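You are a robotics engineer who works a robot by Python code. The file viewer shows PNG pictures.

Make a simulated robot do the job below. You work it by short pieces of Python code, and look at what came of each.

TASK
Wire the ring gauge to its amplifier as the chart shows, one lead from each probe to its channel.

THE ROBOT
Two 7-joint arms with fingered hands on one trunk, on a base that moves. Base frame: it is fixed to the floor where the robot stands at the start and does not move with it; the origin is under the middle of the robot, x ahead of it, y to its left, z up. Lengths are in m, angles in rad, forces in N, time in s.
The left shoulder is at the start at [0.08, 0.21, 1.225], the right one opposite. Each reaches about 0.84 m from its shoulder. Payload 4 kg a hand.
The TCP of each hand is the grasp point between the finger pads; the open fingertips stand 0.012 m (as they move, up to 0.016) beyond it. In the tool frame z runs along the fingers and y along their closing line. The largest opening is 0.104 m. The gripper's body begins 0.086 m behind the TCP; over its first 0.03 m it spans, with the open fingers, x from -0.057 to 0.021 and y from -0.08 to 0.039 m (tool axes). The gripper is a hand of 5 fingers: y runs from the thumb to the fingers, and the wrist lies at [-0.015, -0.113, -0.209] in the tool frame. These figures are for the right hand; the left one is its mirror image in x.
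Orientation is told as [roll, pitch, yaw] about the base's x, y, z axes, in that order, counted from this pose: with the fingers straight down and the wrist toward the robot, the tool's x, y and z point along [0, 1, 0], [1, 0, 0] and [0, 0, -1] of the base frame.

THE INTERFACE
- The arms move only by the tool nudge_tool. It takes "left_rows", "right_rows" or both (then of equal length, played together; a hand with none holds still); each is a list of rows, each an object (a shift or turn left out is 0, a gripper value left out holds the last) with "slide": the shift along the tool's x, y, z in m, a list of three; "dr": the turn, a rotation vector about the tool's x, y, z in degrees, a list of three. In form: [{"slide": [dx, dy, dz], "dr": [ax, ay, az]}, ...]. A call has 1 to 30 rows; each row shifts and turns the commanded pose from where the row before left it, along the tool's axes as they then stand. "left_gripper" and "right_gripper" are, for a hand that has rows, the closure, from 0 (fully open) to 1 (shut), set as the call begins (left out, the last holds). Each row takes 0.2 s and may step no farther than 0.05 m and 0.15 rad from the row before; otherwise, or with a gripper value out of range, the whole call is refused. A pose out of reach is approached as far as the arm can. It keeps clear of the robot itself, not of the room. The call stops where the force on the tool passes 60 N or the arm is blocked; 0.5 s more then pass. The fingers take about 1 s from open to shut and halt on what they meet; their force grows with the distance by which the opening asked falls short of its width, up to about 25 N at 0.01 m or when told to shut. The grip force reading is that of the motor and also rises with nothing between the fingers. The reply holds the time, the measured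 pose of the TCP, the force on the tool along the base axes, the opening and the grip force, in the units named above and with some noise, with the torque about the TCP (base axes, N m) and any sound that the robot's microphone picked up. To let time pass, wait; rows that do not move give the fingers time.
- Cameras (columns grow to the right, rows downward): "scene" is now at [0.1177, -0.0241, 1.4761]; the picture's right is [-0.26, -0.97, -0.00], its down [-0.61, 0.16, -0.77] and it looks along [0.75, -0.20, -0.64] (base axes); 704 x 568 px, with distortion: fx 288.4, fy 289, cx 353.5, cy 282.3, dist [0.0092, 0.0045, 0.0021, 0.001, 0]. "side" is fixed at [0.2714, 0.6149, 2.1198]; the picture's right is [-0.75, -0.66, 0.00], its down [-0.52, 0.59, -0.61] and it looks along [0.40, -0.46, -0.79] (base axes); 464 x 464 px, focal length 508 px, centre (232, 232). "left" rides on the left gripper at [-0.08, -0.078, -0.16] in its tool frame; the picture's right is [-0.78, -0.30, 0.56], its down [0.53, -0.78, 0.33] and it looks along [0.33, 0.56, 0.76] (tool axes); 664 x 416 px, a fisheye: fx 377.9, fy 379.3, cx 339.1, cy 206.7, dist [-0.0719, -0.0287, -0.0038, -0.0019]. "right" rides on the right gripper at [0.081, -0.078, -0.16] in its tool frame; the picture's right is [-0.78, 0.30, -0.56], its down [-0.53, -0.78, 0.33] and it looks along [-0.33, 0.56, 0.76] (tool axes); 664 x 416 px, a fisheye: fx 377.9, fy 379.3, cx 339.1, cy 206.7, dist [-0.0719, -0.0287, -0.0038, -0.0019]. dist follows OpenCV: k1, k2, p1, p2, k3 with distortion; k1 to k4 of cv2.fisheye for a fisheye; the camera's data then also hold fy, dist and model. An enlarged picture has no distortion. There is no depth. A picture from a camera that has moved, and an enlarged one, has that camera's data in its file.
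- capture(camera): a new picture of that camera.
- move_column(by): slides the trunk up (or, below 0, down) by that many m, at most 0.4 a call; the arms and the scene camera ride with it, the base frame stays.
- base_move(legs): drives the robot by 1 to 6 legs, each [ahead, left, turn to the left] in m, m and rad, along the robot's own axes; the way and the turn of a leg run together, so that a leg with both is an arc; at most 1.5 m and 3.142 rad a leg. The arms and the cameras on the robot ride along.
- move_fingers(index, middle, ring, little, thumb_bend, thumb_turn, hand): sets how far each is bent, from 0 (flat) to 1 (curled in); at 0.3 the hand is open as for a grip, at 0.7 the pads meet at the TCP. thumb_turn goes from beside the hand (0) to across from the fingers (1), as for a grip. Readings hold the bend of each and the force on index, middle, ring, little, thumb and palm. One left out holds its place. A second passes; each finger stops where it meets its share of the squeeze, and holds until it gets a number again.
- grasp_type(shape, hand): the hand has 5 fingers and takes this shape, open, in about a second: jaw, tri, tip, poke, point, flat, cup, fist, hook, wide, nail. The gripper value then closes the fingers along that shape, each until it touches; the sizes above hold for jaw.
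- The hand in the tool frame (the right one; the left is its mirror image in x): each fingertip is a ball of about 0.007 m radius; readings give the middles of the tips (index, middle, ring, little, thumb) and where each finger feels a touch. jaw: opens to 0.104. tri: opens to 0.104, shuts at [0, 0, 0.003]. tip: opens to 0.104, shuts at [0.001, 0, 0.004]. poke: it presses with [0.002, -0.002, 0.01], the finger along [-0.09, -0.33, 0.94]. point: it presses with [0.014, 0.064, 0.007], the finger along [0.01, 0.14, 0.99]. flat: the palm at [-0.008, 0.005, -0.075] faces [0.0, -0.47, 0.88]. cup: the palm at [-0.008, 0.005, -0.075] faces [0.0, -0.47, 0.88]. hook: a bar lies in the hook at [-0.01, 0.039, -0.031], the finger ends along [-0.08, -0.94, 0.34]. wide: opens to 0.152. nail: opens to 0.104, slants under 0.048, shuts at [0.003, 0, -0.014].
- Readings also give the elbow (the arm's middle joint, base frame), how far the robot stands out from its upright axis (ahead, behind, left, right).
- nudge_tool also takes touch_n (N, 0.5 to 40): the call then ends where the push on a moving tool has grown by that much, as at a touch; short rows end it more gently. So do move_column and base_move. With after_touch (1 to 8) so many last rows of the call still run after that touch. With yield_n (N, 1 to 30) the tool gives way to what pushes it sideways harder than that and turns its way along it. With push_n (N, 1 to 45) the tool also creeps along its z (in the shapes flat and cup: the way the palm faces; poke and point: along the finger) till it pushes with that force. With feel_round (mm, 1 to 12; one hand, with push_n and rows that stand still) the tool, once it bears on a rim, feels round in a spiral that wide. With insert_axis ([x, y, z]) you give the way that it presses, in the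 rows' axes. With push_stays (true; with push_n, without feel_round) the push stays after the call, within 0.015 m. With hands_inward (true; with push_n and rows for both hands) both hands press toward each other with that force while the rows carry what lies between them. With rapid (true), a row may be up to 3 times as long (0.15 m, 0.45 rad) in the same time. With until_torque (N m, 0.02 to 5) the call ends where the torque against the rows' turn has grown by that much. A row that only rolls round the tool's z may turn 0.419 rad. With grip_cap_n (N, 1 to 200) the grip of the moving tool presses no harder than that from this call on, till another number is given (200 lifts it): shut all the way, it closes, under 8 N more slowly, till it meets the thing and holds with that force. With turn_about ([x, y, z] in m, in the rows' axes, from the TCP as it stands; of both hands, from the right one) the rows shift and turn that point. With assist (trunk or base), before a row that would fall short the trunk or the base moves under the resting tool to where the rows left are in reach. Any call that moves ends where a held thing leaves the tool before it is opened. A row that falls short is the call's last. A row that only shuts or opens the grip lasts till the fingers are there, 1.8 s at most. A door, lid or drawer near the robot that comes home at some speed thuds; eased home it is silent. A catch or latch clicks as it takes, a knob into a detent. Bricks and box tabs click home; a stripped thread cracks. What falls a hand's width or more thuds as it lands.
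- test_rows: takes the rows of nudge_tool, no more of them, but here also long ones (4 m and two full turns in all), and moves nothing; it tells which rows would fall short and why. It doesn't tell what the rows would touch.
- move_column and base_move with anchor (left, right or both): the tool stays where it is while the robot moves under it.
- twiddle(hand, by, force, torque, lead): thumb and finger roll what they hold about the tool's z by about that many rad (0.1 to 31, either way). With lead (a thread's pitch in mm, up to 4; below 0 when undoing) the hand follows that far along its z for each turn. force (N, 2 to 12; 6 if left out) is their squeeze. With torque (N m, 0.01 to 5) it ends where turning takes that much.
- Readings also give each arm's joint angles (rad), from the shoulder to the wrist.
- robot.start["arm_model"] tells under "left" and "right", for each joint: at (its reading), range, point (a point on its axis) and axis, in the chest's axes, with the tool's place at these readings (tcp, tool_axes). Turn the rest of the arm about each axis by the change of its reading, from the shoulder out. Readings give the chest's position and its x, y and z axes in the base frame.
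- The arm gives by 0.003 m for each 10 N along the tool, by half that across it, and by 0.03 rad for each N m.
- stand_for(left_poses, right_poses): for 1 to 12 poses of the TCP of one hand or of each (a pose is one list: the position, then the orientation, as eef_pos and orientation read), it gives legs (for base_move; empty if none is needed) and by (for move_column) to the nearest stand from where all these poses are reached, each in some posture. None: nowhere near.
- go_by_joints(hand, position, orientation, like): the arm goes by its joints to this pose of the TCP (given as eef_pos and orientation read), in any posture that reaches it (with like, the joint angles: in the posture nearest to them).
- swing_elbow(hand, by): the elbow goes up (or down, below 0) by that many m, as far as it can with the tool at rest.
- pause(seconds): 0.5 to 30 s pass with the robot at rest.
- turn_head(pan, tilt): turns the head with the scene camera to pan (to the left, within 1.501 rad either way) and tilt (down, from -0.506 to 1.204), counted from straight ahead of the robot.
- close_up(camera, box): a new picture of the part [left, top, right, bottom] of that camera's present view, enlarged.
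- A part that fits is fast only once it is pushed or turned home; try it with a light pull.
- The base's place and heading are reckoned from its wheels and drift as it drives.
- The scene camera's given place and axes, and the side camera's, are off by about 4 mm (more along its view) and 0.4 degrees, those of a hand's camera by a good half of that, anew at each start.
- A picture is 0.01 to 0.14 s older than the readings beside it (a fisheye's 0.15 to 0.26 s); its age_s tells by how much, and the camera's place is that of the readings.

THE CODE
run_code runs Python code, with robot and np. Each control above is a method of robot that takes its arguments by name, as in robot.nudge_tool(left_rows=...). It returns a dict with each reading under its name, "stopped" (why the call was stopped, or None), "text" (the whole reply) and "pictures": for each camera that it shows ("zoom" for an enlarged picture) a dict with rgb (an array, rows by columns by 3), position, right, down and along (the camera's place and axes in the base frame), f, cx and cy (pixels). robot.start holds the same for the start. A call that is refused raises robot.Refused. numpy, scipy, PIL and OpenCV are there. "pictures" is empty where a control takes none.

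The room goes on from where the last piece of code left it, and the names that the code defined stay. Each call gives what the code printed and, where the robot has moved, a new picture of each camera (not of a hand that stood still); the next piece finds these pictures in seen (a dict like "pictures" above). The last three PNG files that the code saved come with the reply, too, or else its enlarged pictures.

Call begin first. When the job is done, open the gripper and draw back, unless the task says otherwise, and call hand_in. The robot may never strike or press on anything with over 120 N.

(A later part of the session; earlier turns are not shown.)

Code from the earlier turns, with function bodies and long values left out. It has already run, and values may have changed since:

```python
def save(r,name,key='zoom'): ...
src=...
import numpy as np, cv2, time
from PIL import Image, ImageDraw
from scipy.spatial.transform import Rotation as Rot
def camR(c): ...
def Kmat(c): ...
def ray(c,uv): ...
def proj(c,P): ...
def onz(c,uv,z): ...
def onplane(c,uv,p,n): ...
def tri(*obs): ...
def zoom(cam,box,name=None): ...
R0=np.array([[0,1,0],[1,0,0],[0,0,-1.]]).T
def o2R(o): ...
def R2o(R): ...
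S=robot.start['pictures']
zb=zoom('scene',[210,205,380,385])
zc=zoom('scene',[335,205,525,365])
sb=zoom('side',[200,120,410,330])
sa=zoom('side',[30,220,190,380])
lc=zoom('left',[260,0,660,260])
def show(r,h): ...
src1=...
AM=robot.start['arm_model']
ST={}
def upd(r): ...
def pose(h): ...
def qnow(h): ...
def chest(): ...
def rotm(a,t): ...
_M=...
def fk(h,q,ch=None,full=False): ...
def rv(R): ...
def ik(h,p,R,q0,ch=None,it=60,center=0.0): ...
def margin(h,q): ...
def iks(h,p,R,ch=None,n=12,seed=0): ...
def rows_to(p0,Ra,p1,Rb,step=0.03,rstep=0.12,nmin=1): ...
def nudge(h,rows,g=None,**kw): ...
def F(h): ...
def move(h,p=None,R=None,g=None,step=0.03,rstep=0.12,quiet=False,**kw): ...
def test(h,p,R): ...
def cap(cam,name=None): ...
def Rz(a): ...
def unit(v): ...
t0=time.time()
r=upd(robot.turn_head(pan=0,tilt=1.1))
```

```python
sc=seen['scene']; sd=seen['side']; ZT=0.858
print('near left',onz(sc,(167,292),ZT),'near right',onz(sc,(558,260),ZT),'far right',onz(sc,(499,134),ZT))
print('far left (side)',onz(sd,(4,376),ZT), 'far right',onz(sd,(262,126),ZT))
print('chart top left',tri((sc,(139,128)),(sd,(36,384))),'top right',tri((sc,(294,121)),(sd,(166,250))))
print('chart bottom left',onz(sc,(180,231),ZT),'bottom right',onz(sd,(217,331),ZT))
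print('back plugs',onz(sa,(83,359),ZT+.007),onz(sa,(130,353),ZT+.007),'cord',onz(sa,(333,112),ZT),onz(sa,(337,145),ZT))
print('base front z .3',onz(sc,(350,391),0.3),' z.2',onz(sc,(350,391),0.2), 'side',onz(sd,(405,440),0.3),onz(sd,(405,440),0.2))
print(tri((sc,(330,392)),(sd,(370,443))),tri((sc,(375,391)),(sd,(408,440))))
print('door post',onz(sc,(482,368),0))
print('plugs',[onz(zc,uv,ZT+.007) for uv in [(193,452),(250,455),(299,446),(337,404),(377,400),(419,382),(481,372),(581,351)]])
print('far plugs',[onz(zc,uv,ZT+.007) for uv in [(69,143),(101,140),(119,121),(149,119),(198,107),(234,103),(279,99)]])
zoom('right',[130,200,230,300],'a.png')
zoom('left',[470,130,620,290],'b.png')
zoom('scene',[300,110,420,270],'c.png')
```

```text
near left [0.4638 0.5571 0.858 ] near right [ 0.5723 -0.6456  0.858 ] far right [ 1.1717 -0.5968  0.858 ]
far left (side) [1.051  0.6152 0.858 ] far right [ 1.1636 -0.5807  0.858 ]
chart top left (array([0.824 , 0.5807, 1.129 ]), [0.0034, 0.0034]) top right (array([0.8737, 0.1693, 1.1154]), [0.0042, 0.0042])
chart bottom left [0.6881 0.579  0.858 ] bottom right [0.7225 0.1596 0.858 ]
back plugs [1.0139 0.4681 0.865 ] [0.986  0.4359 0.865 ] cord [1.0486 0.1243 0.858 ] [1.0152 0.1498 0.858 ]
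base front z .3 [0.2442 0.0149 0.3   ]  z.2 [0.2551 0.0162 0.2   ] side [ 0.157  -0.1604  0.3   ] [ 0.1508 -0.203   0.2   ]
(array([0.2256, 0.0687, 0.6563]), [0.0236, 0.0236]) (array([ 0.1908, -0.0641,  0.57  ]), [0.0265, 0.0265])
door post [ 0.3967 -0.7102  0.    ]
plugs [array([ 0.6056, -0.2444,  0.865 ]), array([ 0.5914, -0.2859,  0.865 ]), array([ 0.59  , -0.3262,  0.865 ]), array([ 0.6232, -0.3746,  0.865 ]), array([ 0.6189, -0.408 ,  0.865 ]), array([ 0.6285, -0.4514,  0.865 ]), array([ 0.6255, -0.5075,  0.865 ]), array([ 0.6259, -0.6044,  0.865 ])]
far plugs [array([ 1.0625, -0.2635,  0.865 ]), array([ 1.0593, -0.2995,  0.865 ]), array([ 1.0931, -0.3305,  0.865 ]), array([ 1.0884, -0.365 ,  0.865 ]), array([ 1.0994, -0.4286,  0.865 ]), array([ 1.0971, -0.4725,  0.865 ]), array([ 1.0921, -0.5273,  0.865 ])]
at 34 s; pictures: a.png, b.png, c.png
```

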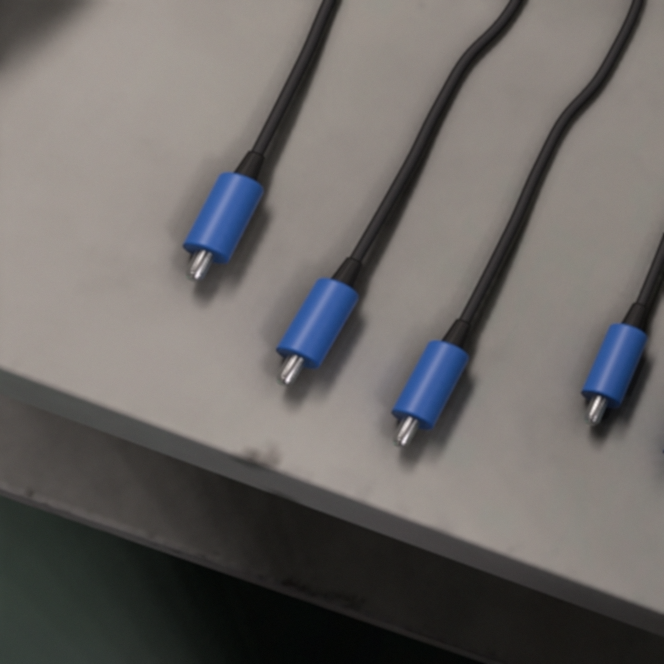

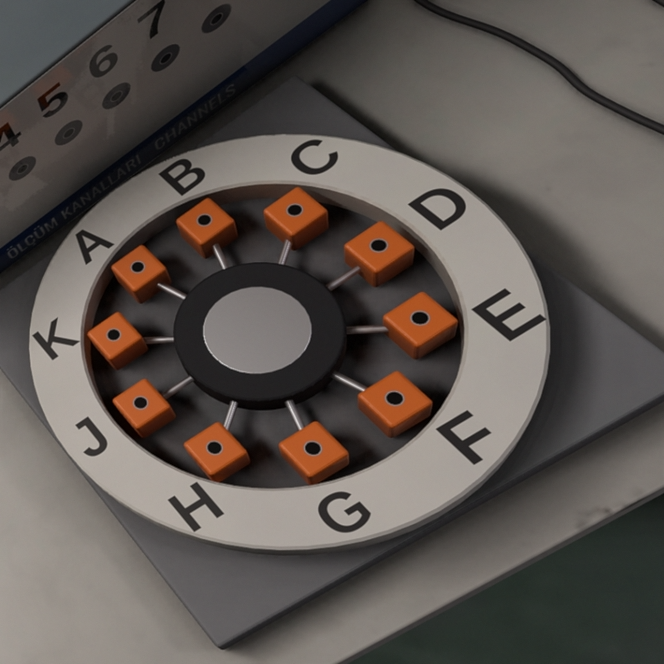

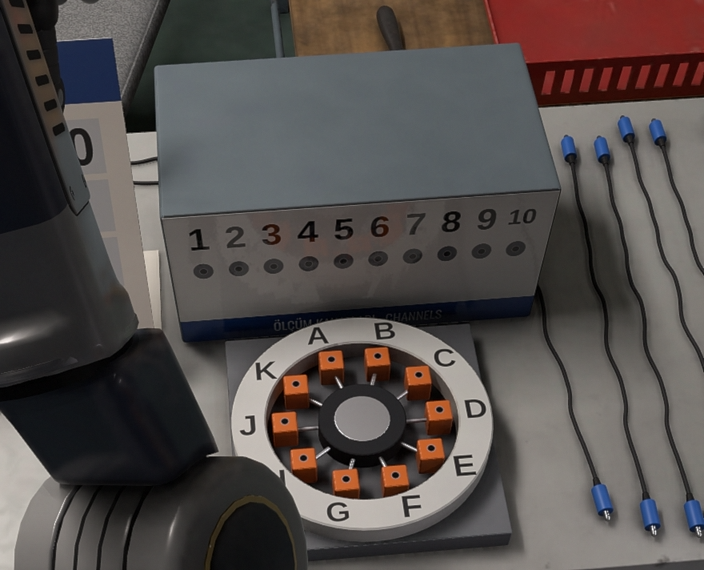

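```python
src2=r'''
SG={'right':1,'left':-1}
def gR(h,p,y,th):
    p=unit(p); y=unit(np.array(y,float)-p*(np.array(y,float)@p)); t=np.radians(th)*SG[h]; w=np.cross(y,p)
    z=np.cos(t)*p-np.sin(t)*w; return np.array([np.cross(y,z),y,z]).T
UP=np.array([0,0,1.])
def pickR(h,p,th,roll=0):
    p=unit([p[0],p[1],0]); y=np.cross(UP,p)
    R=gR(h,p,y,th)
    if R[2,2]>0: R=gR(h,p,-y,th)
    return Rot.from_rotvec(p*np.radians(roll)).as_matrix()@R
def probeR(h,lean,th):
    # lean: azimuth (deg) toward which the hand leans
    d=np.array([np.cos(np.radians(lean)),np.sin(np.radians(lean)),0]); y=np.cross(UP,d)
    R=gR(h,-UP,y,th)
    if R[:,2]@d>0: R=gR(h,-UP,-y,th)
    return R
'''
open('lib2.py','w').write(src2); exec(src2)
U=np.array([np.cos(np.radians(5.3)),np.sin(np.radians(5.3)),0]); V=np.cross(UP,U)
def rep(tag,h,P,R,ch):
    s=iks(h,np.array(P),R,ch,n=6)
    print(tag,h,'none' if not s else ' | '.join('m%.2f %s'%(margin(h,q),np.round(q,1)) for q in s[:2]))
t0=time.time()
for zc_ in [1.3,1.42]:
  ch=(np.array([0.22,-0.05,zc_]),Rz(5)); print('chest z',zc_)
  for th in [55,90,-45]:
    for h in ['right','left']:
        rep('near pick %d'%th,h,[0.6,-0.3,0.868],pickR(h,-U,th),ch)
  for h in ['right','left']:
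    for lean in [90,135,180,225,270]:
        rep('probe 55 lean %d'%lean,h,[0.68,-0.03,0.93],probeR(h,lean,55),ch)
  for h in ['right','left']:
    for th in [55,90]:
      for roll in [0,-35*SG[h],35*SG[h]]:
        rep('amp %d roll %d'%(th,roll),h,[0.78,-0.03,0.951],pickR(h,U,th,roll),ch)
print(time.time()-t0)
```

```text
chest z 1.3
near pick 55 right m0.39 [ 0.9  1.1 -1.9  0.9 -1.1  1.6  1.7] | m0.31 [ 0.9  1.  -1.7  0.9  1.9 -1.7 -1.4]
near pick 55 left none
near pick 90 right m0.51 [ 1.4  1.2 -2.1  1.5 -1.2  1.   1.5] | m0.37 [ 1.5  0.8 -1.6  1.5  1.4 -1.5 -1.6]
near pick 90 left m0.82 [-0.8  0.7 -0.3  0.9  0.6 -1.  -0.7] | m0.82 [-1.   0.7  0.2  0.9  0.3 -1.1 -0.8]
near pick -45 right m0.54 [-0.7  1.1  1.9  1.   0.9  1.5 -2. ] | m0.38 [-0.7  0.9  1.6  1.  -1.9 -1.6  1. ]
near pick -45 left none
probe 55 lean 90 right m0.48 [-1.4  1.2  2.   0.9  0.3  1.1 -2.4] | m0.32 [-1.3  0.7  0.8  0.9  1.6  1.5 -2.7]
probe 55 lean 135 right m0.70 [ 0.   0.2 -1.1  1.6 -0.8 -1.3  0.1] | m0.45 [ 0.2  0.6 -1.7  1.6 -0.5 -1.6  0.4]
probe 55 lean 180 right m0.72 [ 0.4 -0.2 -0.7  1.8  0.4 -0.7 -1.8] | m0.72 [-0.1 -0.2 -0.2  1.8  0.4 -0.7 -1.7]
probe 55 lean 225 right m0.78 [ 0.9  0.4 -1.2  1.5 -1.7  1.2  0.7] | m0.54 [ 0.9  0.4 -1.2  1.5  1.4 -1.2 -2.5]
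probe 55 lean 270 right m0.41 [ 0.4  1.1 -1.5  0.8 -0.9  1.6  0. ]
probe 55 lean 90 left m0.28 [ 0.1  1.1 -1.5  0.5 -0.9  1.7 -0.1] | m0.03 [-0.4  1.3  2.1  0.5 -1.3 -2.   2.5]
probe 55 lean 135 left m0.83 [ 0.7  0.6 -1.3  1.4 -1.6  1.2  0.6] | m0.51 [ 0.6  1.2 -2.1  1.4 -0.4  0.6  0.2]
probe 55 lean 180 left m0.79 [-0.8 -0.1  0.4  1.8  0.6 -0.7 -1.8] | m0.79 [-0.3 -0.1 -0.1  1.8  0.6 -0.7 -1.8]
probe 55 lean 225 left m0.95 [-0.9  0.1 -0.1  1.6 -0.9 -1.1 -0.1] | m0.69 [ 1.1 -0.5 -1.6  1.6 -1.2 -0.7 -0.4]
probe 55 lean 270 left m0.44 [-1.4  0.8  1.   0.9 -1.8 -1.4  0.4] | m0.43 [-1.2  0.7  0.4  0.9 -1.4 -1.6  0.4]
amp 55 roll 0 right m0.65 [-1.2  0.9  1.1  1.1  1.6  1.3 -0.9] | m0.58 [-1.3  1.2  1.7  1.1  1.   1.  -0.9]
amp 55 roll -35 right m0.38 [-1.   1.   1.5  0.4  0.5  1.6 -0.6] | m0.38 [-1.   1.   1.1  0.4  0.9  1.6 -0.7]
amp 55 roll 35 right m0.64 [-1.2  1.3  1.8  1.5  1.8  0.8 -1.5] | m0.60 [-1.2  0.8  1.3  1.5  2.3  1.2 -1.3]
amp 90 roll 0 right m0.47 [-0.8  1.3  1.7  0.5  1.   1.5 -1.2] | m0.27 [-0.3  1.4 -1.9  0.5 -1.8  1.7 -0.7]
amp 90 roll -35 right none
amp 90 roll 35 right m0.68 [-0.8  1.4  1.7  1.   1.6  1.3 -1.8] | m0.65 [ 0.2  1.4 -1.8  1.  -1.6  1.4 -0.7]
amp 55 roll 0 left m0.63 [-1.2  1.2  1.6  0.8  1.   1.2 -0.7] | m0.61 [-1.2  1.   1.   0.8  1.5  1.4 -0.8]
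amp 55 roll 35 left none
amp 55 roll -35 left m0.63 [-1.2  0.9  1.2  1.3 -1.  -1.2  2.1] | m0.58 [-1.3  1.3  1.8  1.3  1.7  0.8 -1.2]
amp 90 roll 0 left none
amp 90 roll 35 left none
amp 90 roll -35 left m0.66 [-0.9  1.4  1.7  0.9  1.6  1.3 -1.6] | m0.64 [ 0.   1.4 -1.7  0.9 -1.6  1.4 -0.7]
chest z 1.42
near pick 55 right m0.05 [ 0.5  0.8 -1.   0.1  1.3 -1.7 -1.9] | m0.05 [ 0.5  0.9 -1.5  0.1 -1.3  1.6  1.3]
near pick 55 left none
near pick 90 right m0.54 [ 1.3  0.8 -1.9  1.1 -1.4  1.1  1.3] | m0.45 [ 1.2  0.4 -1.   1.1  0.9 -1.6 -2. ]
near pick 90 left m0.21 [-0.8  0.9 -0.9  0.2  1.4 -0.6 -1. ] | m0.21 [-1.   0.8  0.4  0.2  0.3 -0.7 -1.2]
near pick -45 right m0.42 [-0.4  0.8  1.7  0.5  1.1  1.5 -1.7] | m0.30 [ 0.2  0.9 -2.   0.5 -1.9  1.7 -1.3]
near pick -45 left none
probe 55 lean 90 right m0.33 [-0.7  0.8 -0.9  0.4 -0.3 -1.6  1. ] | m0.33 [-0.7  0.9 -1.5  0.4  0.3 -1.6  1.1]
probe 55 lean 135 right m0.84 [ 0.1  0.3 -1.3  1.2 -0.9 -1.2  0.5] | m0.68 [ 1.2 -0.4 -1.6  1.2 -1.6 -0.6  0.3]
probe 55 lean 180 right m0.90 [-1.  -0.2  0.5  1.4  0.7 -0.2 -1.9] | m0.74 [ 0.1 -0.2 -0.4  1.4  0.9 -0.4 -2.3]
probe 55 lean 225 right m0.97 [ 0.9  0.4 -1.3  1.1 -1.5  1.   0.3] | m0.83 [ 0.7  0.3 -1.   1.1 -1.7  1.2  0.3]
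probe 55 lean 270 right none
probe 55 lean 90 left none
probe 55 lean 135 left m0.85 [ 0.5  0.4 -1.   1.  -1.6  1.2  0.2] | m0.67 [ 0.6  0.8 -1.9  1.  -0.6  0.8 -0. ]
probe 55 lean 180 left m0.75 [-1.  -0.1  0.5  1.4  1.  -0.4 -2.3] | m0.71 [ 0.5 -0.1 -0.8  1.4 -2.2  0.5  0.7]
probe 55 lean 225 left m0.97 [-0.9  0.1 -0.   1.2 -1.2 -0.9  0.3] | m0.96 [ 0.   0.3 -1.3  1.2 -0.9 -1.   0.5]
probe 55 lean 270 left m0.32 [-0.8  0.8 -1.3  0.4  0.  -1.6  1.1] | m0.32 [-1.   0.7  0.2  0.3 -1.3 -1.4  0.9]
amp 55 roll 0 right m0.67 [-1.1  0.9  1.6  0.7  1.   1.  -0.5] | m0.67 [-1.1  0.8  1.1  0.7  1.5  1.2 -0.6]
amp 55 roll -35 right none
amp 55 roll 35 right m0.67 [-1.2  1.   1.9  1.2  1.9  0.6 -1.4] | m0.64 [-0.8  0.4  0.4  1.2 -0.5 -1.1  2.4]
amp 90 roll 0 right none
amp 90 roll -35 right none
amp 90 roll 35 right m0.71 [ 0.1  1.2 -1.8  0.7 -1.7  1.2 -0.8] | m0.71 [-0.7  1.2  1.7  0.7  1.7  1.2 -1.7]
amp 55 roll 0 left m0.29 [-0.9  0.9  0.9  0.3  1.5  1.3 -0.4] | m0.29 [-1.   1.   1.5  0.3  0.9  1.2 -0.3]
amp 55 roll 35 left none
amp 55 roll -35 left m0.70 [-1.2  0.7  1.2  1.  -0.9 -1.   2.3] | m0.67 [-1.2  0.8  1.3  1.   2.1  0.9 -0.9]
amp 90 roll 0 left none
amp 90 roll 35 left none
amp 90 roll -35 left m0.54 [-0.6  0.9  0.4  0.6 -0.4 -1.4  1.9] | m0.54 [-0.7  1.   1.1  0.6 -0.9 -1.3  1.8]
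16.59244656562805
at 34 s; pictures: none, as the robot has not moved
```

```python
print('cab far',tri((S['scene'],(466,78)),(S['side'],(322,8))))
print('cab near',tri((S['scene'],(571,92)),(S['side'],(423,43))))
print('cab near wall',tri((S['scene'],(594,84)),(S['side'],(433,38))))
print('shelf front right',tri((S['scene'],(447,402)),(sc,(473,310))))
r=upd(robot.move_column(by=-0.1))
r=upd(robot.turn_head(pan=0,tilt=0.9))
print(pose('right'),pose('left'))
```

```text
cab far (array([ 0.9647, -0.5619,  1.401 ]), [0.0049, 0.0049])
cab near (array([ 0.6756, -0.6118,  1.3928]), [0.0112, 0.0112])
cab near wall (array([ 0.6597, -0.6362,  1.404 ]), [0.0149, 0.0149])
shelf front right (array([ 0.6828, -0.6489,  0.1529]), [0.0104, 0.0104])
(array([ 0.4882, -0.3559,  1.2376]), array([[ 0.001,  1.   , -0.001],
       [ 1.   , -0.001,  0.002],
       [ 0.002, -0.001, -1.   ]])) (array([0.5578, 0.1257, 1.2215]), array([[-0.001,  1.   , -0.002],
       [ 1.   ,  0.001,  0.001],
       [ 0.001, -0.002, -1.   ]]))
at 37 s; pictures: scene, right, left, side
```

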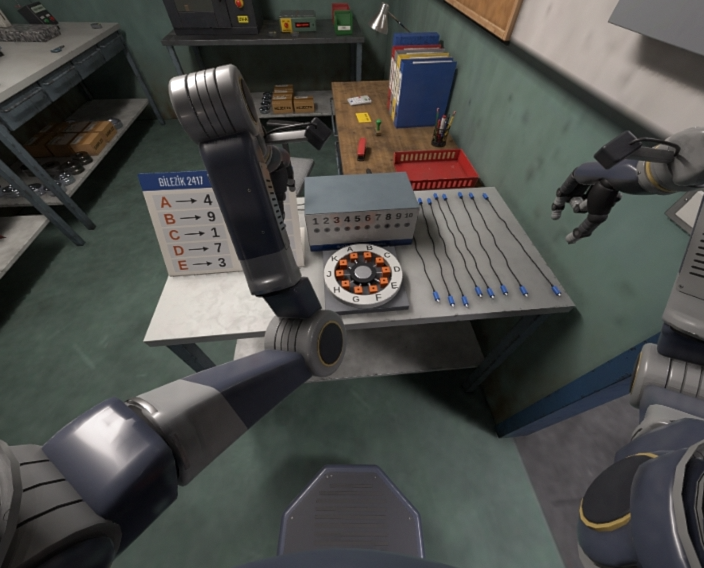

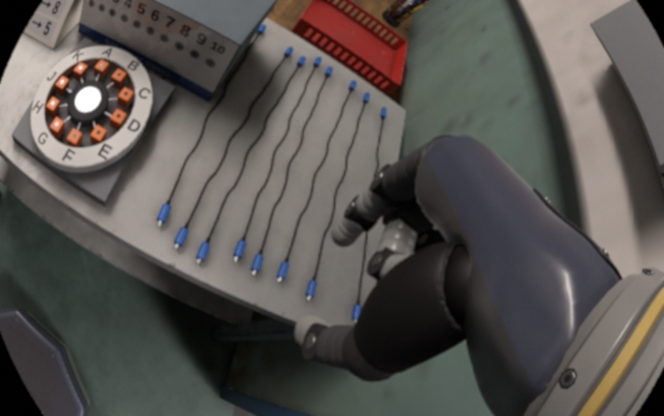

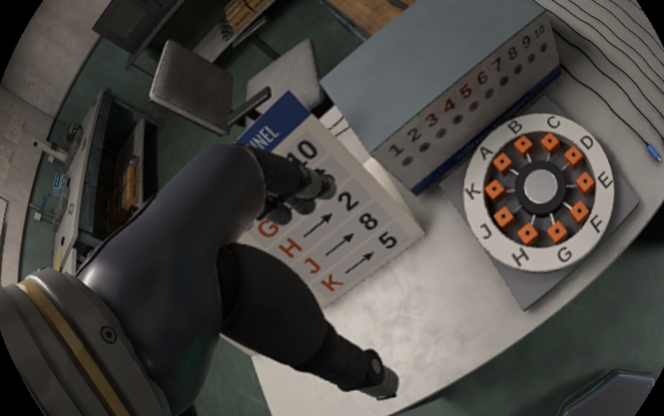

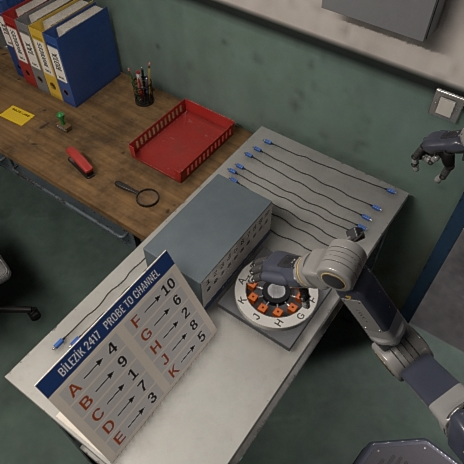

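```python
def gj(h,p,R,like=None):
    a=dict(hand=h,position=[float(x) for x in p],orientation=[float(x) for x in R2o(R)])
    if like is not None: a['like']=[float(x) for x in like]
    r=upd(robot.go_by_joints(**a)); print(h,'gj',pose(h)[0],'q',np.round(qnow(h),2),'elbow',ST[h+'_elbow'],'stop',r['stopped']); return r
upd(robot.grasp_type(shape='tip',hand='left'))
pL=np.array([0.33,0.42,1.2]); RL=probeR('left',160,45)
q,e=ik('left',pL,RL,[0.9,0.4,-1.2,1.6,-1.6,1.0,0.6],center=0.5); print(q,e,fk('left',q,full=True)[2][[3,5]])
pR=np.array([0.42,-0.15,1.15]); RR=probeR('right',215,45)
q2,e=ik('right',pR,RR,[0.9,0.4,-1.2,1.6,-1.6,1.0,0.6],center=0.5); print(q2,e,fk('right',q2,full=True)[2][[3,5]])
for s in iks('left',pL,RL): print(s,fk('left',s,full=True)[2][[3,5]].ravel())
```

```text
[ 1.8365  1.2506 -1.096   1.5559 -0.906   1.844   0.8977] 2.1526538541605886e-07 [[-0.0104  0.4761  1.2234]
 [ 0.2398  0.5736  1.3586]]
[ 1.2798  1.1429 -1.3248  1.9152 -1.1696  1.2885  1.2341] 9.232178423569059e-08 [[ 0.1399 -0.4764  1.1976]
 [ 0.3725 -0.3217  1.3086]]
[ 1.7619  1.1382 -0.9341  1.5566  2.1273 -1.9524 -2.1635] [0.0142 0.4682 1.1899 0.2397 0.5735 1.3587]
[ 1.8297  1.2383 -1.0798  1.5559 -0.9176  1.855   0.9065] [-0.0081  0.4754  1.2197  0.2398  0.5736  1.3586]
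[ 1.8359  2.0981 -2.0473  1.5561 -0.0158  1.4478  0.141 ] [-0.0031  0.4499  1.4854  0.2398  0.5736  1.3585]
[-1.3996 -1.1151  2.2454  1.5565  2.1039 -1.9771 -2.1474] [0.0203 0.4661 1.1833 0.2397 0.5735 1.3587]
[-1.3999 -1.1151  2.2456  1.5558 -1.0381  1.9771  0.9938] [0.0204 0.4662 1.1833 0.2398 0.5736 1.3586]
at 38 s; pictures: scene, side
```

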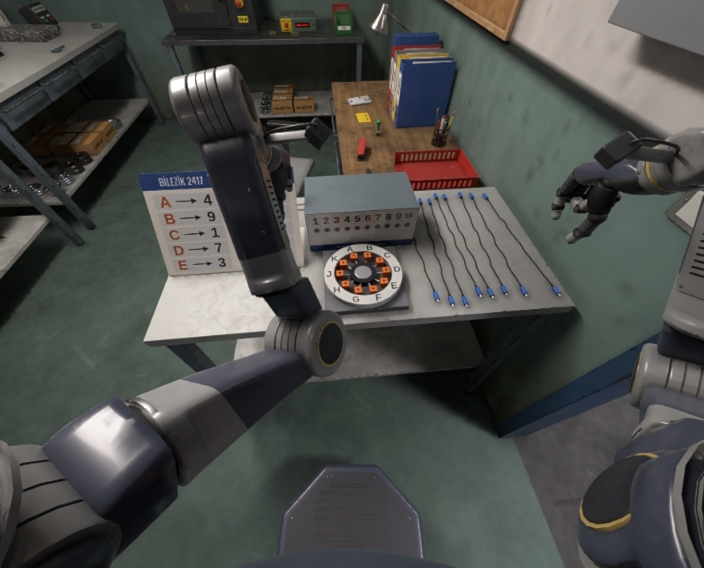

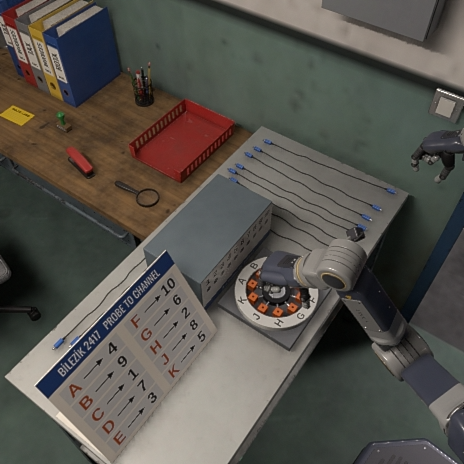

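```python
pL=np.array([0.42,0.2,1.2]); RL=probeR('left',150,45)
q,e=ik('left',pL,RL,[0.9,0.4,-1.2,1.6,-1.6,1.0,0.6],center=0.5); print(q,e)
gj('left',pL,RL,q)
gj('right',pR,RR,q2)
print(ST['stands out'])
```

```text
[ 1.367   1.2352 -1.1757  1.8833 -1.0499  1.3904  1.2834] 8.181487934909246e-08
left gj [0.4198 0.2001 1.1995] q [ 1.38  1.26 -1.18  1.89 -1.03  1.37  1.29] elbow [0.1183, 0.4908, 1.225] stop None
right gj [ 0.4208 -0.1501  1.1503] q [ 1.29  1.16 -1.33  1.92 -1.15  1.27  1.23] elbow [0.1374, -0.4802, 1.2029] stop None
[0.464, 0.27, 0.562, 0.553]
at 52 s; pictures: scene, right, left, side
```

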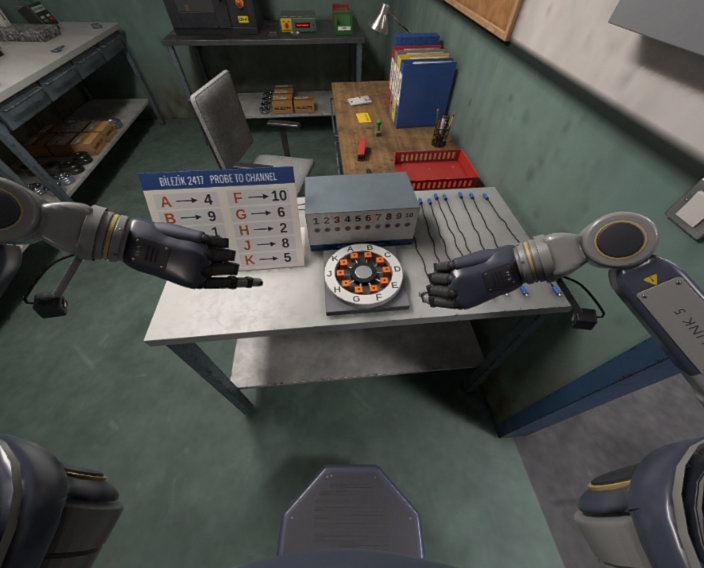

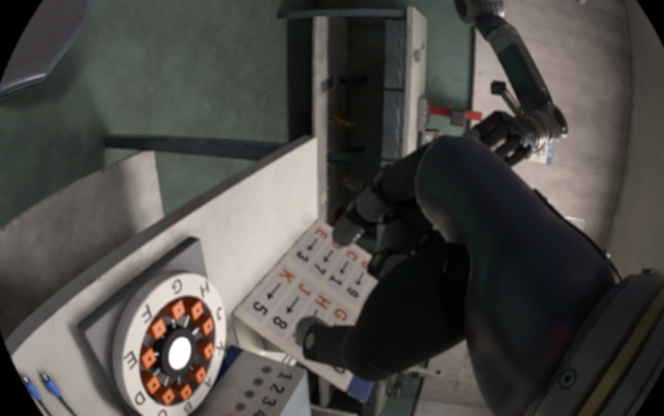

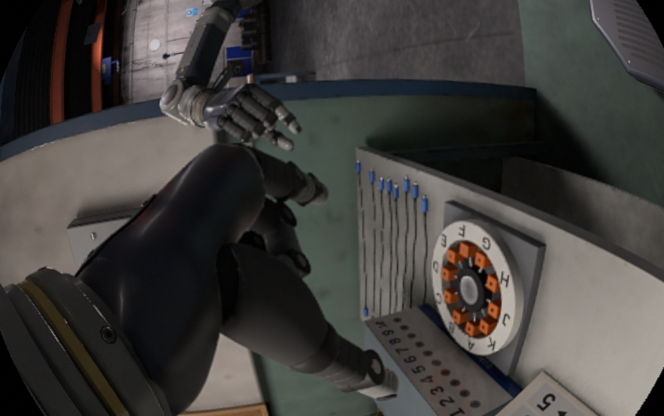

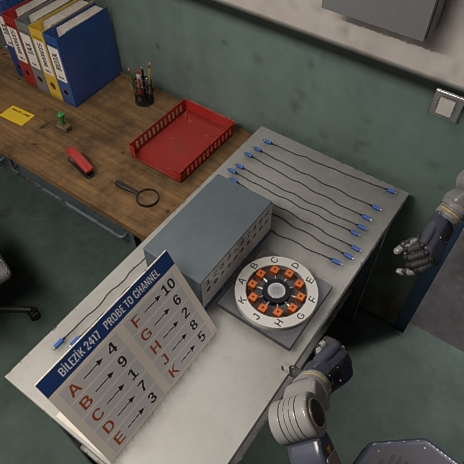

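```python
r=upd(robot.base_move(legs=[[0,0,0.088],[0.24,-0.03,0]])); print(r['text'])
r=upd(robot.turn_head(pan=0,tilt=1.0))
```

```text
clock: 54.8
left_eef_pos: [0.6425, 0.2248, 1.1991]
left_orientation: [0.784, 0.003, -2.011]
left_contact_force: [0.3, -0.5, -0.9]
left_moment: [0.0, 0.02, -0.01]
left_finger_gap: 0.1042
left_gripper_force: 0.1
left_shape: tip
left_bend: [0.3, 0.93, 0.95, 0.96, 0.3, 0.97]
left_finger forces: [0.0, 0.1, 0.1, 0.1, 0.0, 0.0]
left_fingertips: [[0.0005, 0.0588, 0.0021], [0.009, -0.0038, -0.047], [0.0253, -0.0073, -0.0566], [0.037, -0.0077, -0.0619], [0.0001, -0.0596, 0.0017]]
left_joint angles: [1.375, 1.258, -1.187, 1.892, -1.031, 1.372, 1.283]
left_elbow: [0.3181, 0.4919, 1.2253]
right_eef_pos: [0.6707, -0.1232, 1.1507]
right_orientation: [-0.789, 0.001, 2.263]
right_contact_force: [-0.5, -0.8, 0.1]
right_moment: [0.02, 0.0, -0.01]
right_finger_gap: 0.0429
right_gripper_force: 0.0
right_shape: tip
right_bend: [0.54, 0.93, 0.95, 0.96, 0.53, 1.0]
right_finger forces: [0.0, 0.0, 0.0, 0.0, 0.1, 0.0]
right_fingertips: [[0.0004, 0.028, 0.0039], [-0.0089, -0.0041, -0.0475], [-0.0251, -0.0068, -0.0556], [-0.0374, -0.0098, -0.0622], [-0.0002, -0.0293, 0.0037]]
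right_joint angles: [1.293, 1.162, -1.333, 1.922, -1.15, 1.274, 1.227]
right_elbow: [0.4169, -0.4737, 1.202]
trunk travel left (down, up): [-0.7, 0.14]
robot x, y, heading: [0.2389, -0.0113, 0.087]
stands out: [0.464, 0.27, 0.562, 0.553]
chest position: [0.2435, -0.0085, 1.3248]
chest axes: [[0.9964, 0.0843, -0.0024], [-0.0843, 0.9964, -0.0001], [0.0024, 0.0003, 1.0]]
head pan, tilt: [-0.002, 0.902]
at 56 s; pictures: scene, right, left, side
```

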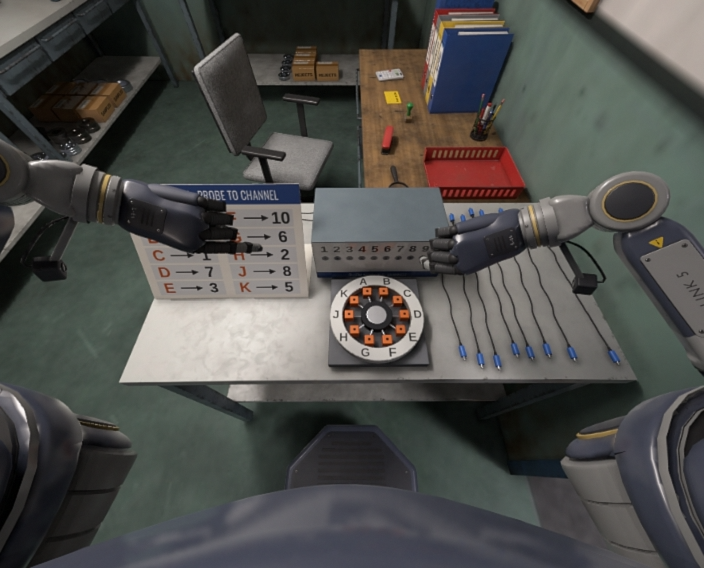

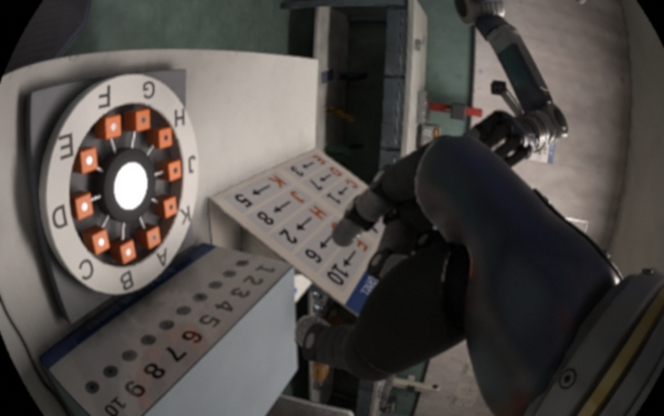

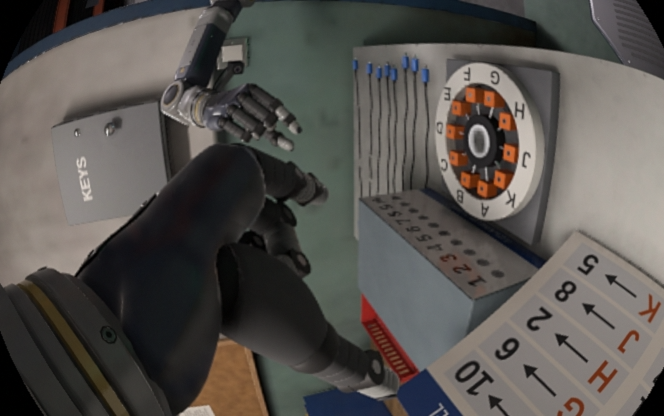

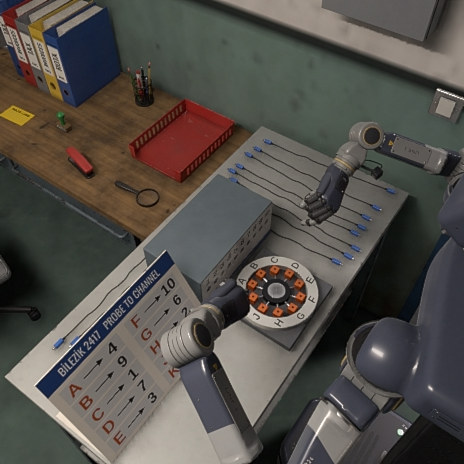

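```python
CUR={}
def basecam(cam):
    r=robot.capture(camera=cam); CUR[cam]=r['pictures'][cam]; return CUR[cam]
def look(cam,P,half,name=None,c=None):
    c=c or basecam(cam); H,W=c['rgb'].shape[:2]
    uv=proj(c,P); d=np.linalg.norm(np.array(P)-c['position']); s=c['f']*half/d
    if c.get('model')!='fisheye':
        s/=max(0.3,(unit(np.array(P)-c['position'])@c['along']))**1.5
    s=min(s,H/2-1)
    u=np.clip(uv[0],s,W-s); v=np.clip(uv[1],s,H-s)
    return zoom(cam,[u-s,v-s,u+s,v+s],name)
t0=time.time()
r=robot.capture(camera='right'); print(r.keys(),time.time()-t0)
z1=look('right',[0.665,-0.03,0.905],0.085,'a.png'); print({a:b for a,b in z1.items() if a!='rgb'},{a:b for a,b in CUR['right'].items() if a!='rgb'})
z2=look('right',[0.82,-0.14,0.951],0.05,'b.png')
z3=look('scene',[0.70,-0.03,0.92],0.13,'c.png'); print(time.time()-t0)
```

```text
dict_keys(['stopped', 'text', 'taken', 'pictures']) 2.4443752765655518
{'position': array([ 0.5902, -0.2921,  1.206 ]), 'right': array([-0.0729,  0.324 ,  0.9433]), 'down': array([ 0.9679, -0.2054,  0.1453]), 'along': array([ 0.2408,  0.9235, -0.2986]), 'f': 948.4, 'cx': 966.8, 'cy': 420.6, 'age_s': 0.174} {'position': array([ 0.5902, -0.2921,  1.206 ]), 'right': array([-0.0729,  0.324 ,  0.9433]), 'down': array([ 0.9679, -0.2054,  0.1453]), 'along': array([ 0.2408,  0.9235, -0.2986]), 'f': 377.9, 'cx': 339.1, 'cy': 206.7, 'fy': 379.3, 'dist': array([-0.0719, -0.0287, -0.0038, -0.0019]), 'model': 'fisheye', 'age_s': 0.174}
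17.67239260673523
at 56 s; pictures: a.png, b.png, c.png
```

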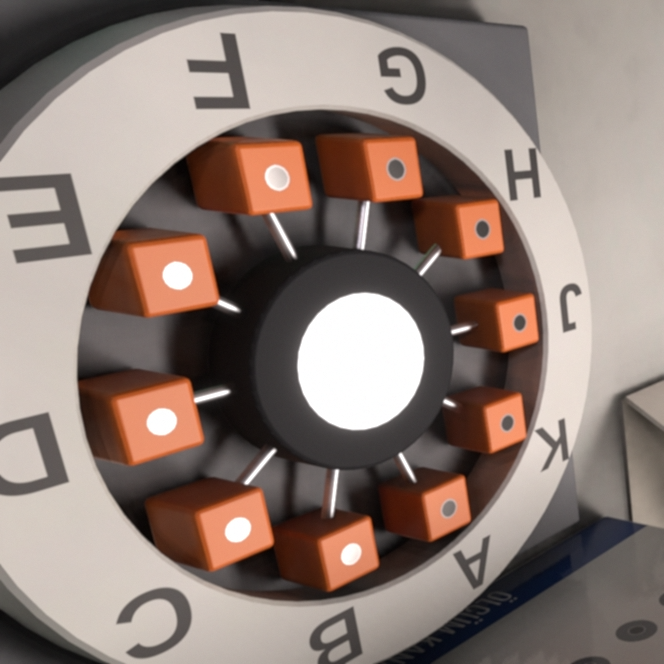

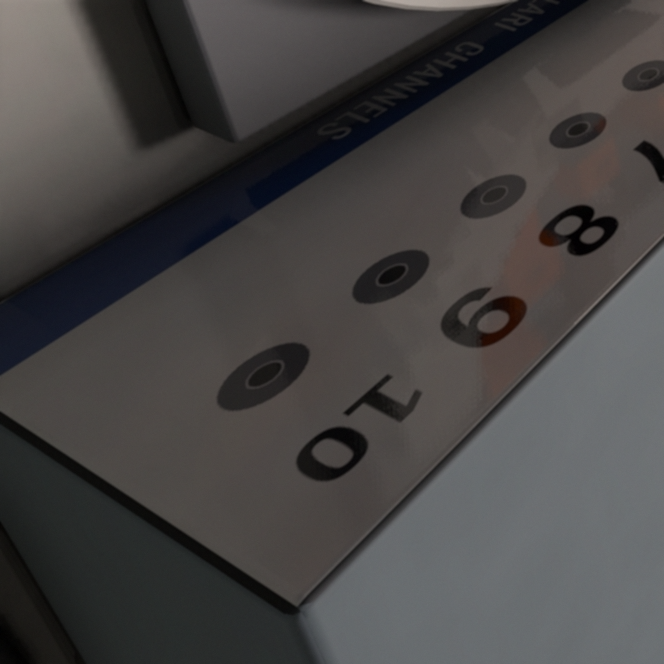

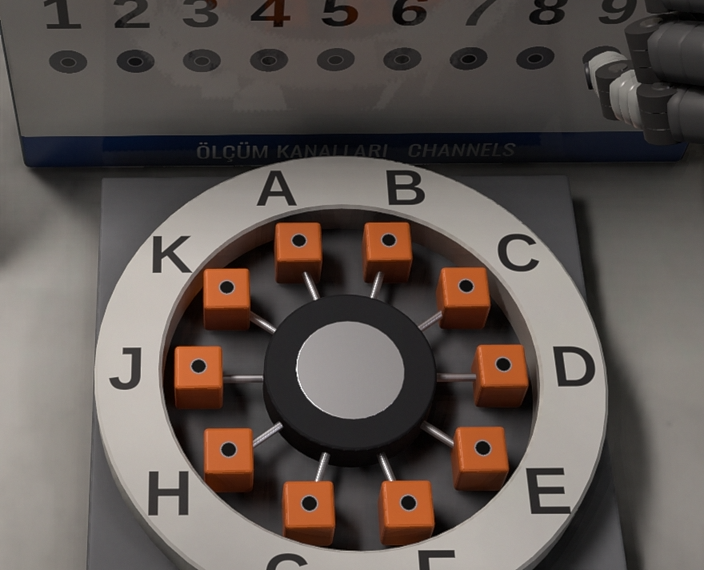

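```python
src3=r'''
CORR={k:np.zeros(6) for k in ['left','right','scene','side']}
def fix(c,cam,corr=None):
    x=CORR[cam] if corr is None else corr
    R=camR(c); Rn=R@Rot.from_rotvec(x[3:]).as_matrix(); d=dict(c)
    d['position']=np.array(c['position'])+R@x[:3]; d['right'],d['down'],d['along']=Rn.T; return d
def projN(c,P):
    v=(np.asarray(P,float)-c['position'])@camR(c)
    if c.get('model')=='fisheye':
        r=np.hypot(v[...,0],v[...,1])+1e-12; th=np.arctan2(r,v[...,2]); k=c['dist']
        td=th*(1+k[0]*th**2+k[1]*th**4+k[2]*th**6+k[3]*th**8)
        return np.stack([c['cx']+c['f']*td*v[...,0]/r,c['cy']+c['fy']*td*v[...,1]/r],-1)
    x=v[...,0]/v[...,2]; y=v[...,1]/v[...,2]
    if c.get('model')=='radial':
        k1,k2,p1,p2,k3=c['dist']; r2=x*x+y*y; s=1+k1*r2+k2*r2**2+k3*r2**3
        x,y=x*s+2*p1*x*y+p2*(r2+2*x*x), y*s+p1*(r2+2*y*y)+2*p2*x*y
    return np.stack([c['cx']+c['f']*x,c['cy']+c.get('fy',c['f'])*y],-1)
def rectify(c,P,ex,ey,half,res):
    hx,hy=(half,half) if np.isscalar(half) else half
    nx=int(round(hx/res)); ny=int(round(hy/res))
    X,Y=np.meshgrid(np.arange(-nx,nx+1)*res,np.arange(-ny,ny+1)*res)
    W=np.array(P)+X[...,None]*ex+Y[...,None]*ey; uv=projN(c,W).astype(np.float32)
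    return cv2.remap(c['rgb'],uv[...,0],uv[...,1],cv2.INTER_CUBIC,borderValue=0)
def find_probe(c,P,half=0.016):
    res=0.0002; im=rectify(c,P,-V,-U,half,res).astype(float); n=im.shape[0]//2
    o=(im[...,0]-im[...,2])/(im.sum(2)/3+20)
    m=(o<0.45).astype(np.uint8)
    k,lab,st,cen=cv2.connectedComponentsWithStats(m,connectivity=4); best=None
    for i in range(1,k):
        x,y,w,h,a=st[i]
        if x==0 or y==0 or x+w>=2*n+1 or y+h>=2*n+1: continue
        d=2*np.sqrt(a/np.pi)*res
        if not(0.0045<d<0.009) or not(0.75<w/h<1.33) or a<0.68*w*h: continue
        e=np.hypot(*(cen[i]-n))
        if best is None or e<best[0]: best=(e,cen[i],d)
    if best is None: return None
    return np.array(P)-V*(best[1][0]-n)*res-U*(best[1][1]-n)*res, best[2]
def find_chan(c,P,half=0.02,rad=0.0072,thr=0.8):
    res=0.0002; im=rectify(c,P,-V,-UP,half,res).astype(np.float32).mean(2); n=im.shape[0]//2
    if (im==0).mean()>0.25: return None
    im=cv2.GaussianBlur(im,(0,0),1.5); gx=cv2.Sobel(im,cv2.CV_32F,1,0)/8; gy=cv2.Sobel(im,cv2.CV_32F,0,1)/8
    g=np.hypot(gx,gy)+0.6; gx/=g; gy/=g; best=None
    for rr in np.atleast_1d(rad):
        r=rr/res; m=int(r+5); X,Y=np.meshgrid(np.arange(-m,m+1),np.arange(-m,m+1)); D=np.hypot(X,Y)+1e-6
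        w=np.exp(-(D-r)**2/(2*1.5**2)); w/=w.sum()
        s=cv2.matchTemplate(gx,(w*X/D).astype(np.float32),cv2.TM_CCORR)+cv2.matchTemplate(gy,(w*Y/D).astype(np.float32),cv2.TM_CCORR)
        j,i=np.unravel_index(s.argmax(),s.shape)
        if 0<i<s.shape[1]-1 and 0<j<s.shape[0]-1:
            di=0.5*(s[j,i-1]-s[j,i+1])/(s[j,i-1]-2*s[j,i]+s[j,i+1]); dj=0.5*(s[j-1,i]-s[j+1,i])/(s[j-1,i]-2*s[j,i]+s[j+1,i])
            if best is None or s[j,i]>best[0]: best=(float(s[j,i]),i+di+m-n,j+dj+m-n,rr)
    if best is None or best[0]<0.42: return None
    return np.array(P)-V*best[1]*res-UP*best[2]*res,best[0],best[3]
'''
open('lib3.py','w').write(src3); exec(src3)
LET='ABCDEFGHJK'
uvs=[(299,241),(389,241),(466,286),(503,365),(483,449),(408,503),(309,503),(229,450),(198,366),(227,287)]
PR={l:onz(z3,uv,0.905) for l,uv in zip(LET,uvs)}
c1=onz(z3,(68,62),0.951); c8=onz(z3,(534,58),0.951)
CH={i+1:c1+(c8-c1)*i/7 for i in range(10)}
print(PR,CH)
for l in LET: print(l,find_probe(z3,PR[l]),find_probe(z1,PR[l]))
for i in CH: print(i,find_chan(z3,CH[i],rad=np.arange(0.006,0.009,0.0002)),find_chan(z2,CH[i],rad=np.arange(0.006,0.009,0.0002)))
```

```text
{'A': array([ 0.7303, -0.0046,  0.905 ]), 'B': array([ 0.7338, -0.0472,  0.905 ]), 'C': array([ 0.7123, -0.0837,  0.905 ]), 'D': array([ 0.6726, -0.1004,  0.905 ]), 'E': array([ 0.6308, -0.0912,  0.905 ]), 'F': array([ 0.603 , -0.0589,  0.905 ]), 'G': array([ 0.5995, -0.0164,  0.905 ]), 'H': array([0.6211, 0.0199, 0.905 ]), 'J': array([0.6607, 0.0372, 0.905 ]), 'K': array([0.7025, 0.0275, 0.905 ])} {1: array([0.7925, 0.1107, 0.951 ]), 2: array([0.7954, 0.0792, 0.951 ]), 3: array([0.7984, 0.0476, 0.951 ]), 4: array([0.8014, 0.0161, 0.951 ]), 5: array([ 0.8043, -0.0154,  0.951 ]), 6: array([ 0.8073, -0.0469,  0.951 ]), 7: array([ 0.8102, -0.0785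,  0.951 ]), 8: array([ 0.8132, -0.11  ,  0.951 ]), 9: array([ 0.8161, -0.1415,  0.951 ]), 10: array([ 0.8191, -0.173 ,  0.951 ])}
A (array([ 0.7309, -0.0044,  0.905 ]), np.float64(0.00771270066384187)) None
B (array([ 0.7346, -0.0469,  0.905 ]), np.float64(0.007669658855957319)) None
C (array([ 0.7126, -0.0836,  0.905 ]), np.float64(0.007649711725027818)) None
D (array([ 0.6732, -0.1004,  0.905 ]), np.float64(0.007669658855957319)) None
E (array([ 0.6315, -0.091 ,  0.905 ]), np.float64(0.007663015581557023)) None
F (array([ 0.6034, -0.0589,  0.905 ]), np.float64(0.007672978336249486)) None
G (array([ 0.5996, -0.0164,  0.905 ]), np.float64(0.007696174609575836)) None
H (array([0.6215, 0.0203, 0.905 ]), np.float64(0.007716001627255934)) None
J (array([0.6609, 0.0372, 0.905 ]), np.float64(0.007719301179096825)) None
K (array([0.7027, 0.0278, 0.905 ]), np.float64(0.00771270066384187)) None
1 (array([0.7925, 0.1108, 0.9515]), 0.8856887221336365, np.float64(0.008799999999999995)) None
2 (array([0.7955, 0.0789, 0.9515]), 0.8925982713699341, np.float64(0.008799999999999995)) None
3 (array([0.7984, 0.0476, 0.9515]), 0.8868179321289062, np.float64(0.008799999999999995)) None
4 (array([0.8014, 0.0158, 0.9514]), 0.8900166749954224, np.float64(0.008799999999999995)) None
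5 (array([ 0.8043, -0.0158,  0.9514]), 0.8850399255752563, np.float64(0.008799999999999995)) None
6 (array([ 0.8073, -0.0473,  0.9514]), 0.885075569152832, np.float64(0.008799999999999995)) None
7 (array([ 0.8102, -0.0787,  0.9514]), 0.9001755118370056, np.float64(0.008799999999999995)) (array([ 0.8111, -0.0883,  0.9483]), 0.8873414397239685, np.float64(0.008799999999999995))
8 (array([ 0.8132, -0.1103,  0.9514]), 0.8948667049407959, np.float64(0.008799999999999995)) (array([ 0.8141, -0.1204,  0.9487]), 0.8150808215141296, np.float64(0.008599999999999997))
9 (array([ 0.8167, -0.1481,  0.94  ]), 0.48022276163101196, np.float64(0.007199999999999998)) (array([ 0.8171, -0.1522,  0.9491]), 0.627720832824707, np.float64(0.008199999999999995))
10 None (array([ 0.8201, -0.1837,  0.9494]), 0.5848982930183411, np.float64(0.008199999999999995))
at 56 s; pictures: none, as the robot has not moved
```

```python
VIEWS=[]
def collect(cam,ring=True,amp=True):
    c=basecam(cam); H,W=c['rgb'].shape[:2]; out=[]
    for ok,P,half in [(ring,[0.667,-0.03,0.905],0.09),(amp,[0.80,0.04,0.951],0.09),(amp,[0.813,-0.11,0.951],0.09)]:
        if not ok: continue
        uv=proj(c,P)
        if 20<uv[0]<W-20 and 10<uv[1]<H-10 and unit(np.array(P)-c['position'])@c['along']>0.45:
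            z=look(cam,P,half,c=c); VIEWS.append(dict(cam=cam,z=z,kind='ring' if P[2]<0.93 else 'amp',st=dict(ST)))
    return c
VIEWS+= [dict(cam='right',z=z1,kind='ring',st=dict(ST)),dict(cam='right',z=z2,kind='amp',st=dict(ST)),dict(cam='scene',z=z3,kind='both',st=dict(ST))]
collect('left')
Image.fromarray(rectify(z1,[0.667,-0.03,0.905],-V,-U,0.1,0.0003)).save('a.png')
p2=np.array([0.64,-0.03,1.05]); R2=probeR('right',175,50)
print(test('right',p2,R2))
move('right',p2,R2)
print(qnow('right'),ST['right_elbow'])
c=collect('right')
```

```text
right hand would fall short: row 6 (row 6: joint 5 at its end (1 is at the shoulder); short by 0.01 m and 0.052 rad; another posture of the arm reaches the last pose; with assist the robot looks for a place from which the rows are in reach)
right fingertips at the last pose, as now bent (base frame): [[0.646, -0.003, 1.047], [0.61, -0.032, 1.086], [0.614, -0.035, 1.104], [0.617, -0.037, 1.117], [0.641, -0.059, 1.047]]
right at [ 0.6421 -0.0361  1.0552] err mm 8.3 deg 2.8 F [-0.6  0.3 -0.3] stop: None
[ 1.859  0.34  -2.356  2.313 -2.873  1.026  2.039] [0.3014, -0.321, 1.0475]
at 58 s; pictures: scene, right, side, a.png
```

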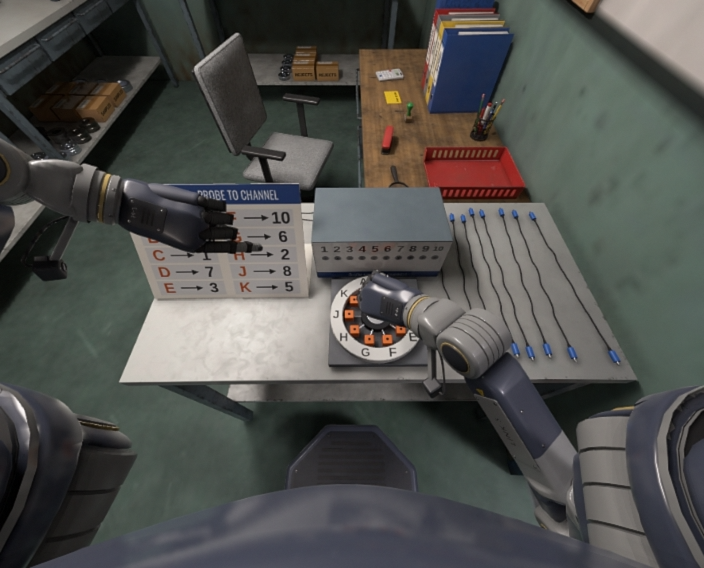

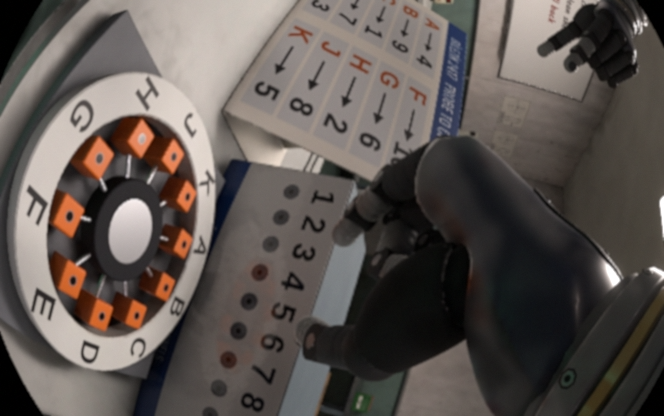

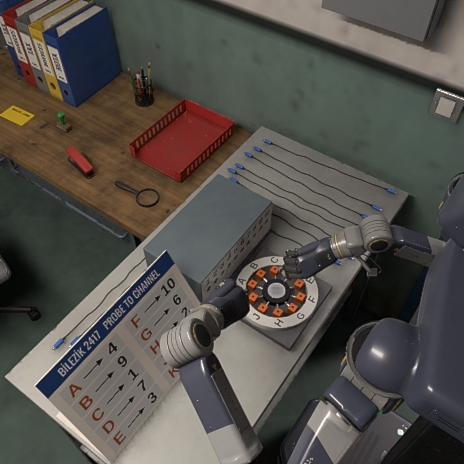

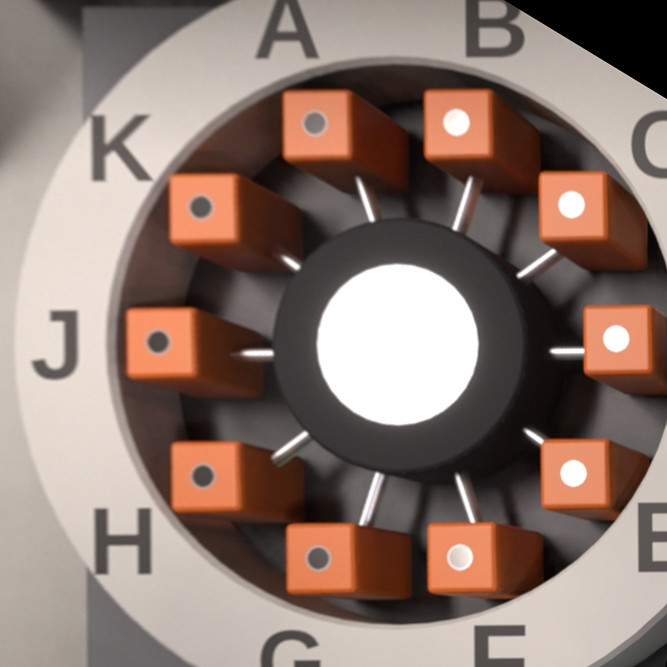

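```python
def go(h,p,R,**kw):
    t=test(h,p,R)
    if 'fall short' in t.split('\n')[0] or 'would fall' in t:
        print('NOT MOVED:',t.split('\n')[0]); return None
    r=move(h,p,R,**kw); print('   q',np.round(qnow(h),2),'elbow',ST[h+'_elbow']); return r
go('right',[0.66,-0.05,1.06],pickR('right',Rz(60)@V,90))
c=collect('right'); Image.fromarray(c['rgb']).save('a.png')
go('right',[0.68,-0.06,1.06],pickR('right',V,70))
c=collect('right'); Image.fromarray(c['rgb']).save('b.png')
```

```text
NOT MOVED: right hand would fall short: row 4, 5, 6, 7 (row 4: joint 1, 5 at its end (1 is at the shoulder); short by 0.004 m and 0.122 rad; another posture of the arm reaches the last pose; with assist the robot looks for a place from which the rows are in reach)
NOT MOVED: right hand would fall short: row 1, 2, 3, 4, 5, 7, 8, 13 (row 1: joint 1, 5 at its end (1 is at the shoulder); short by 0.002 m and 0.105 rad; another posture of the arm reaches the last pose; with assist the robot looks for a place from which the rows are in reach)
at 58 s; pictures: scene, side, a.png, b.png
```

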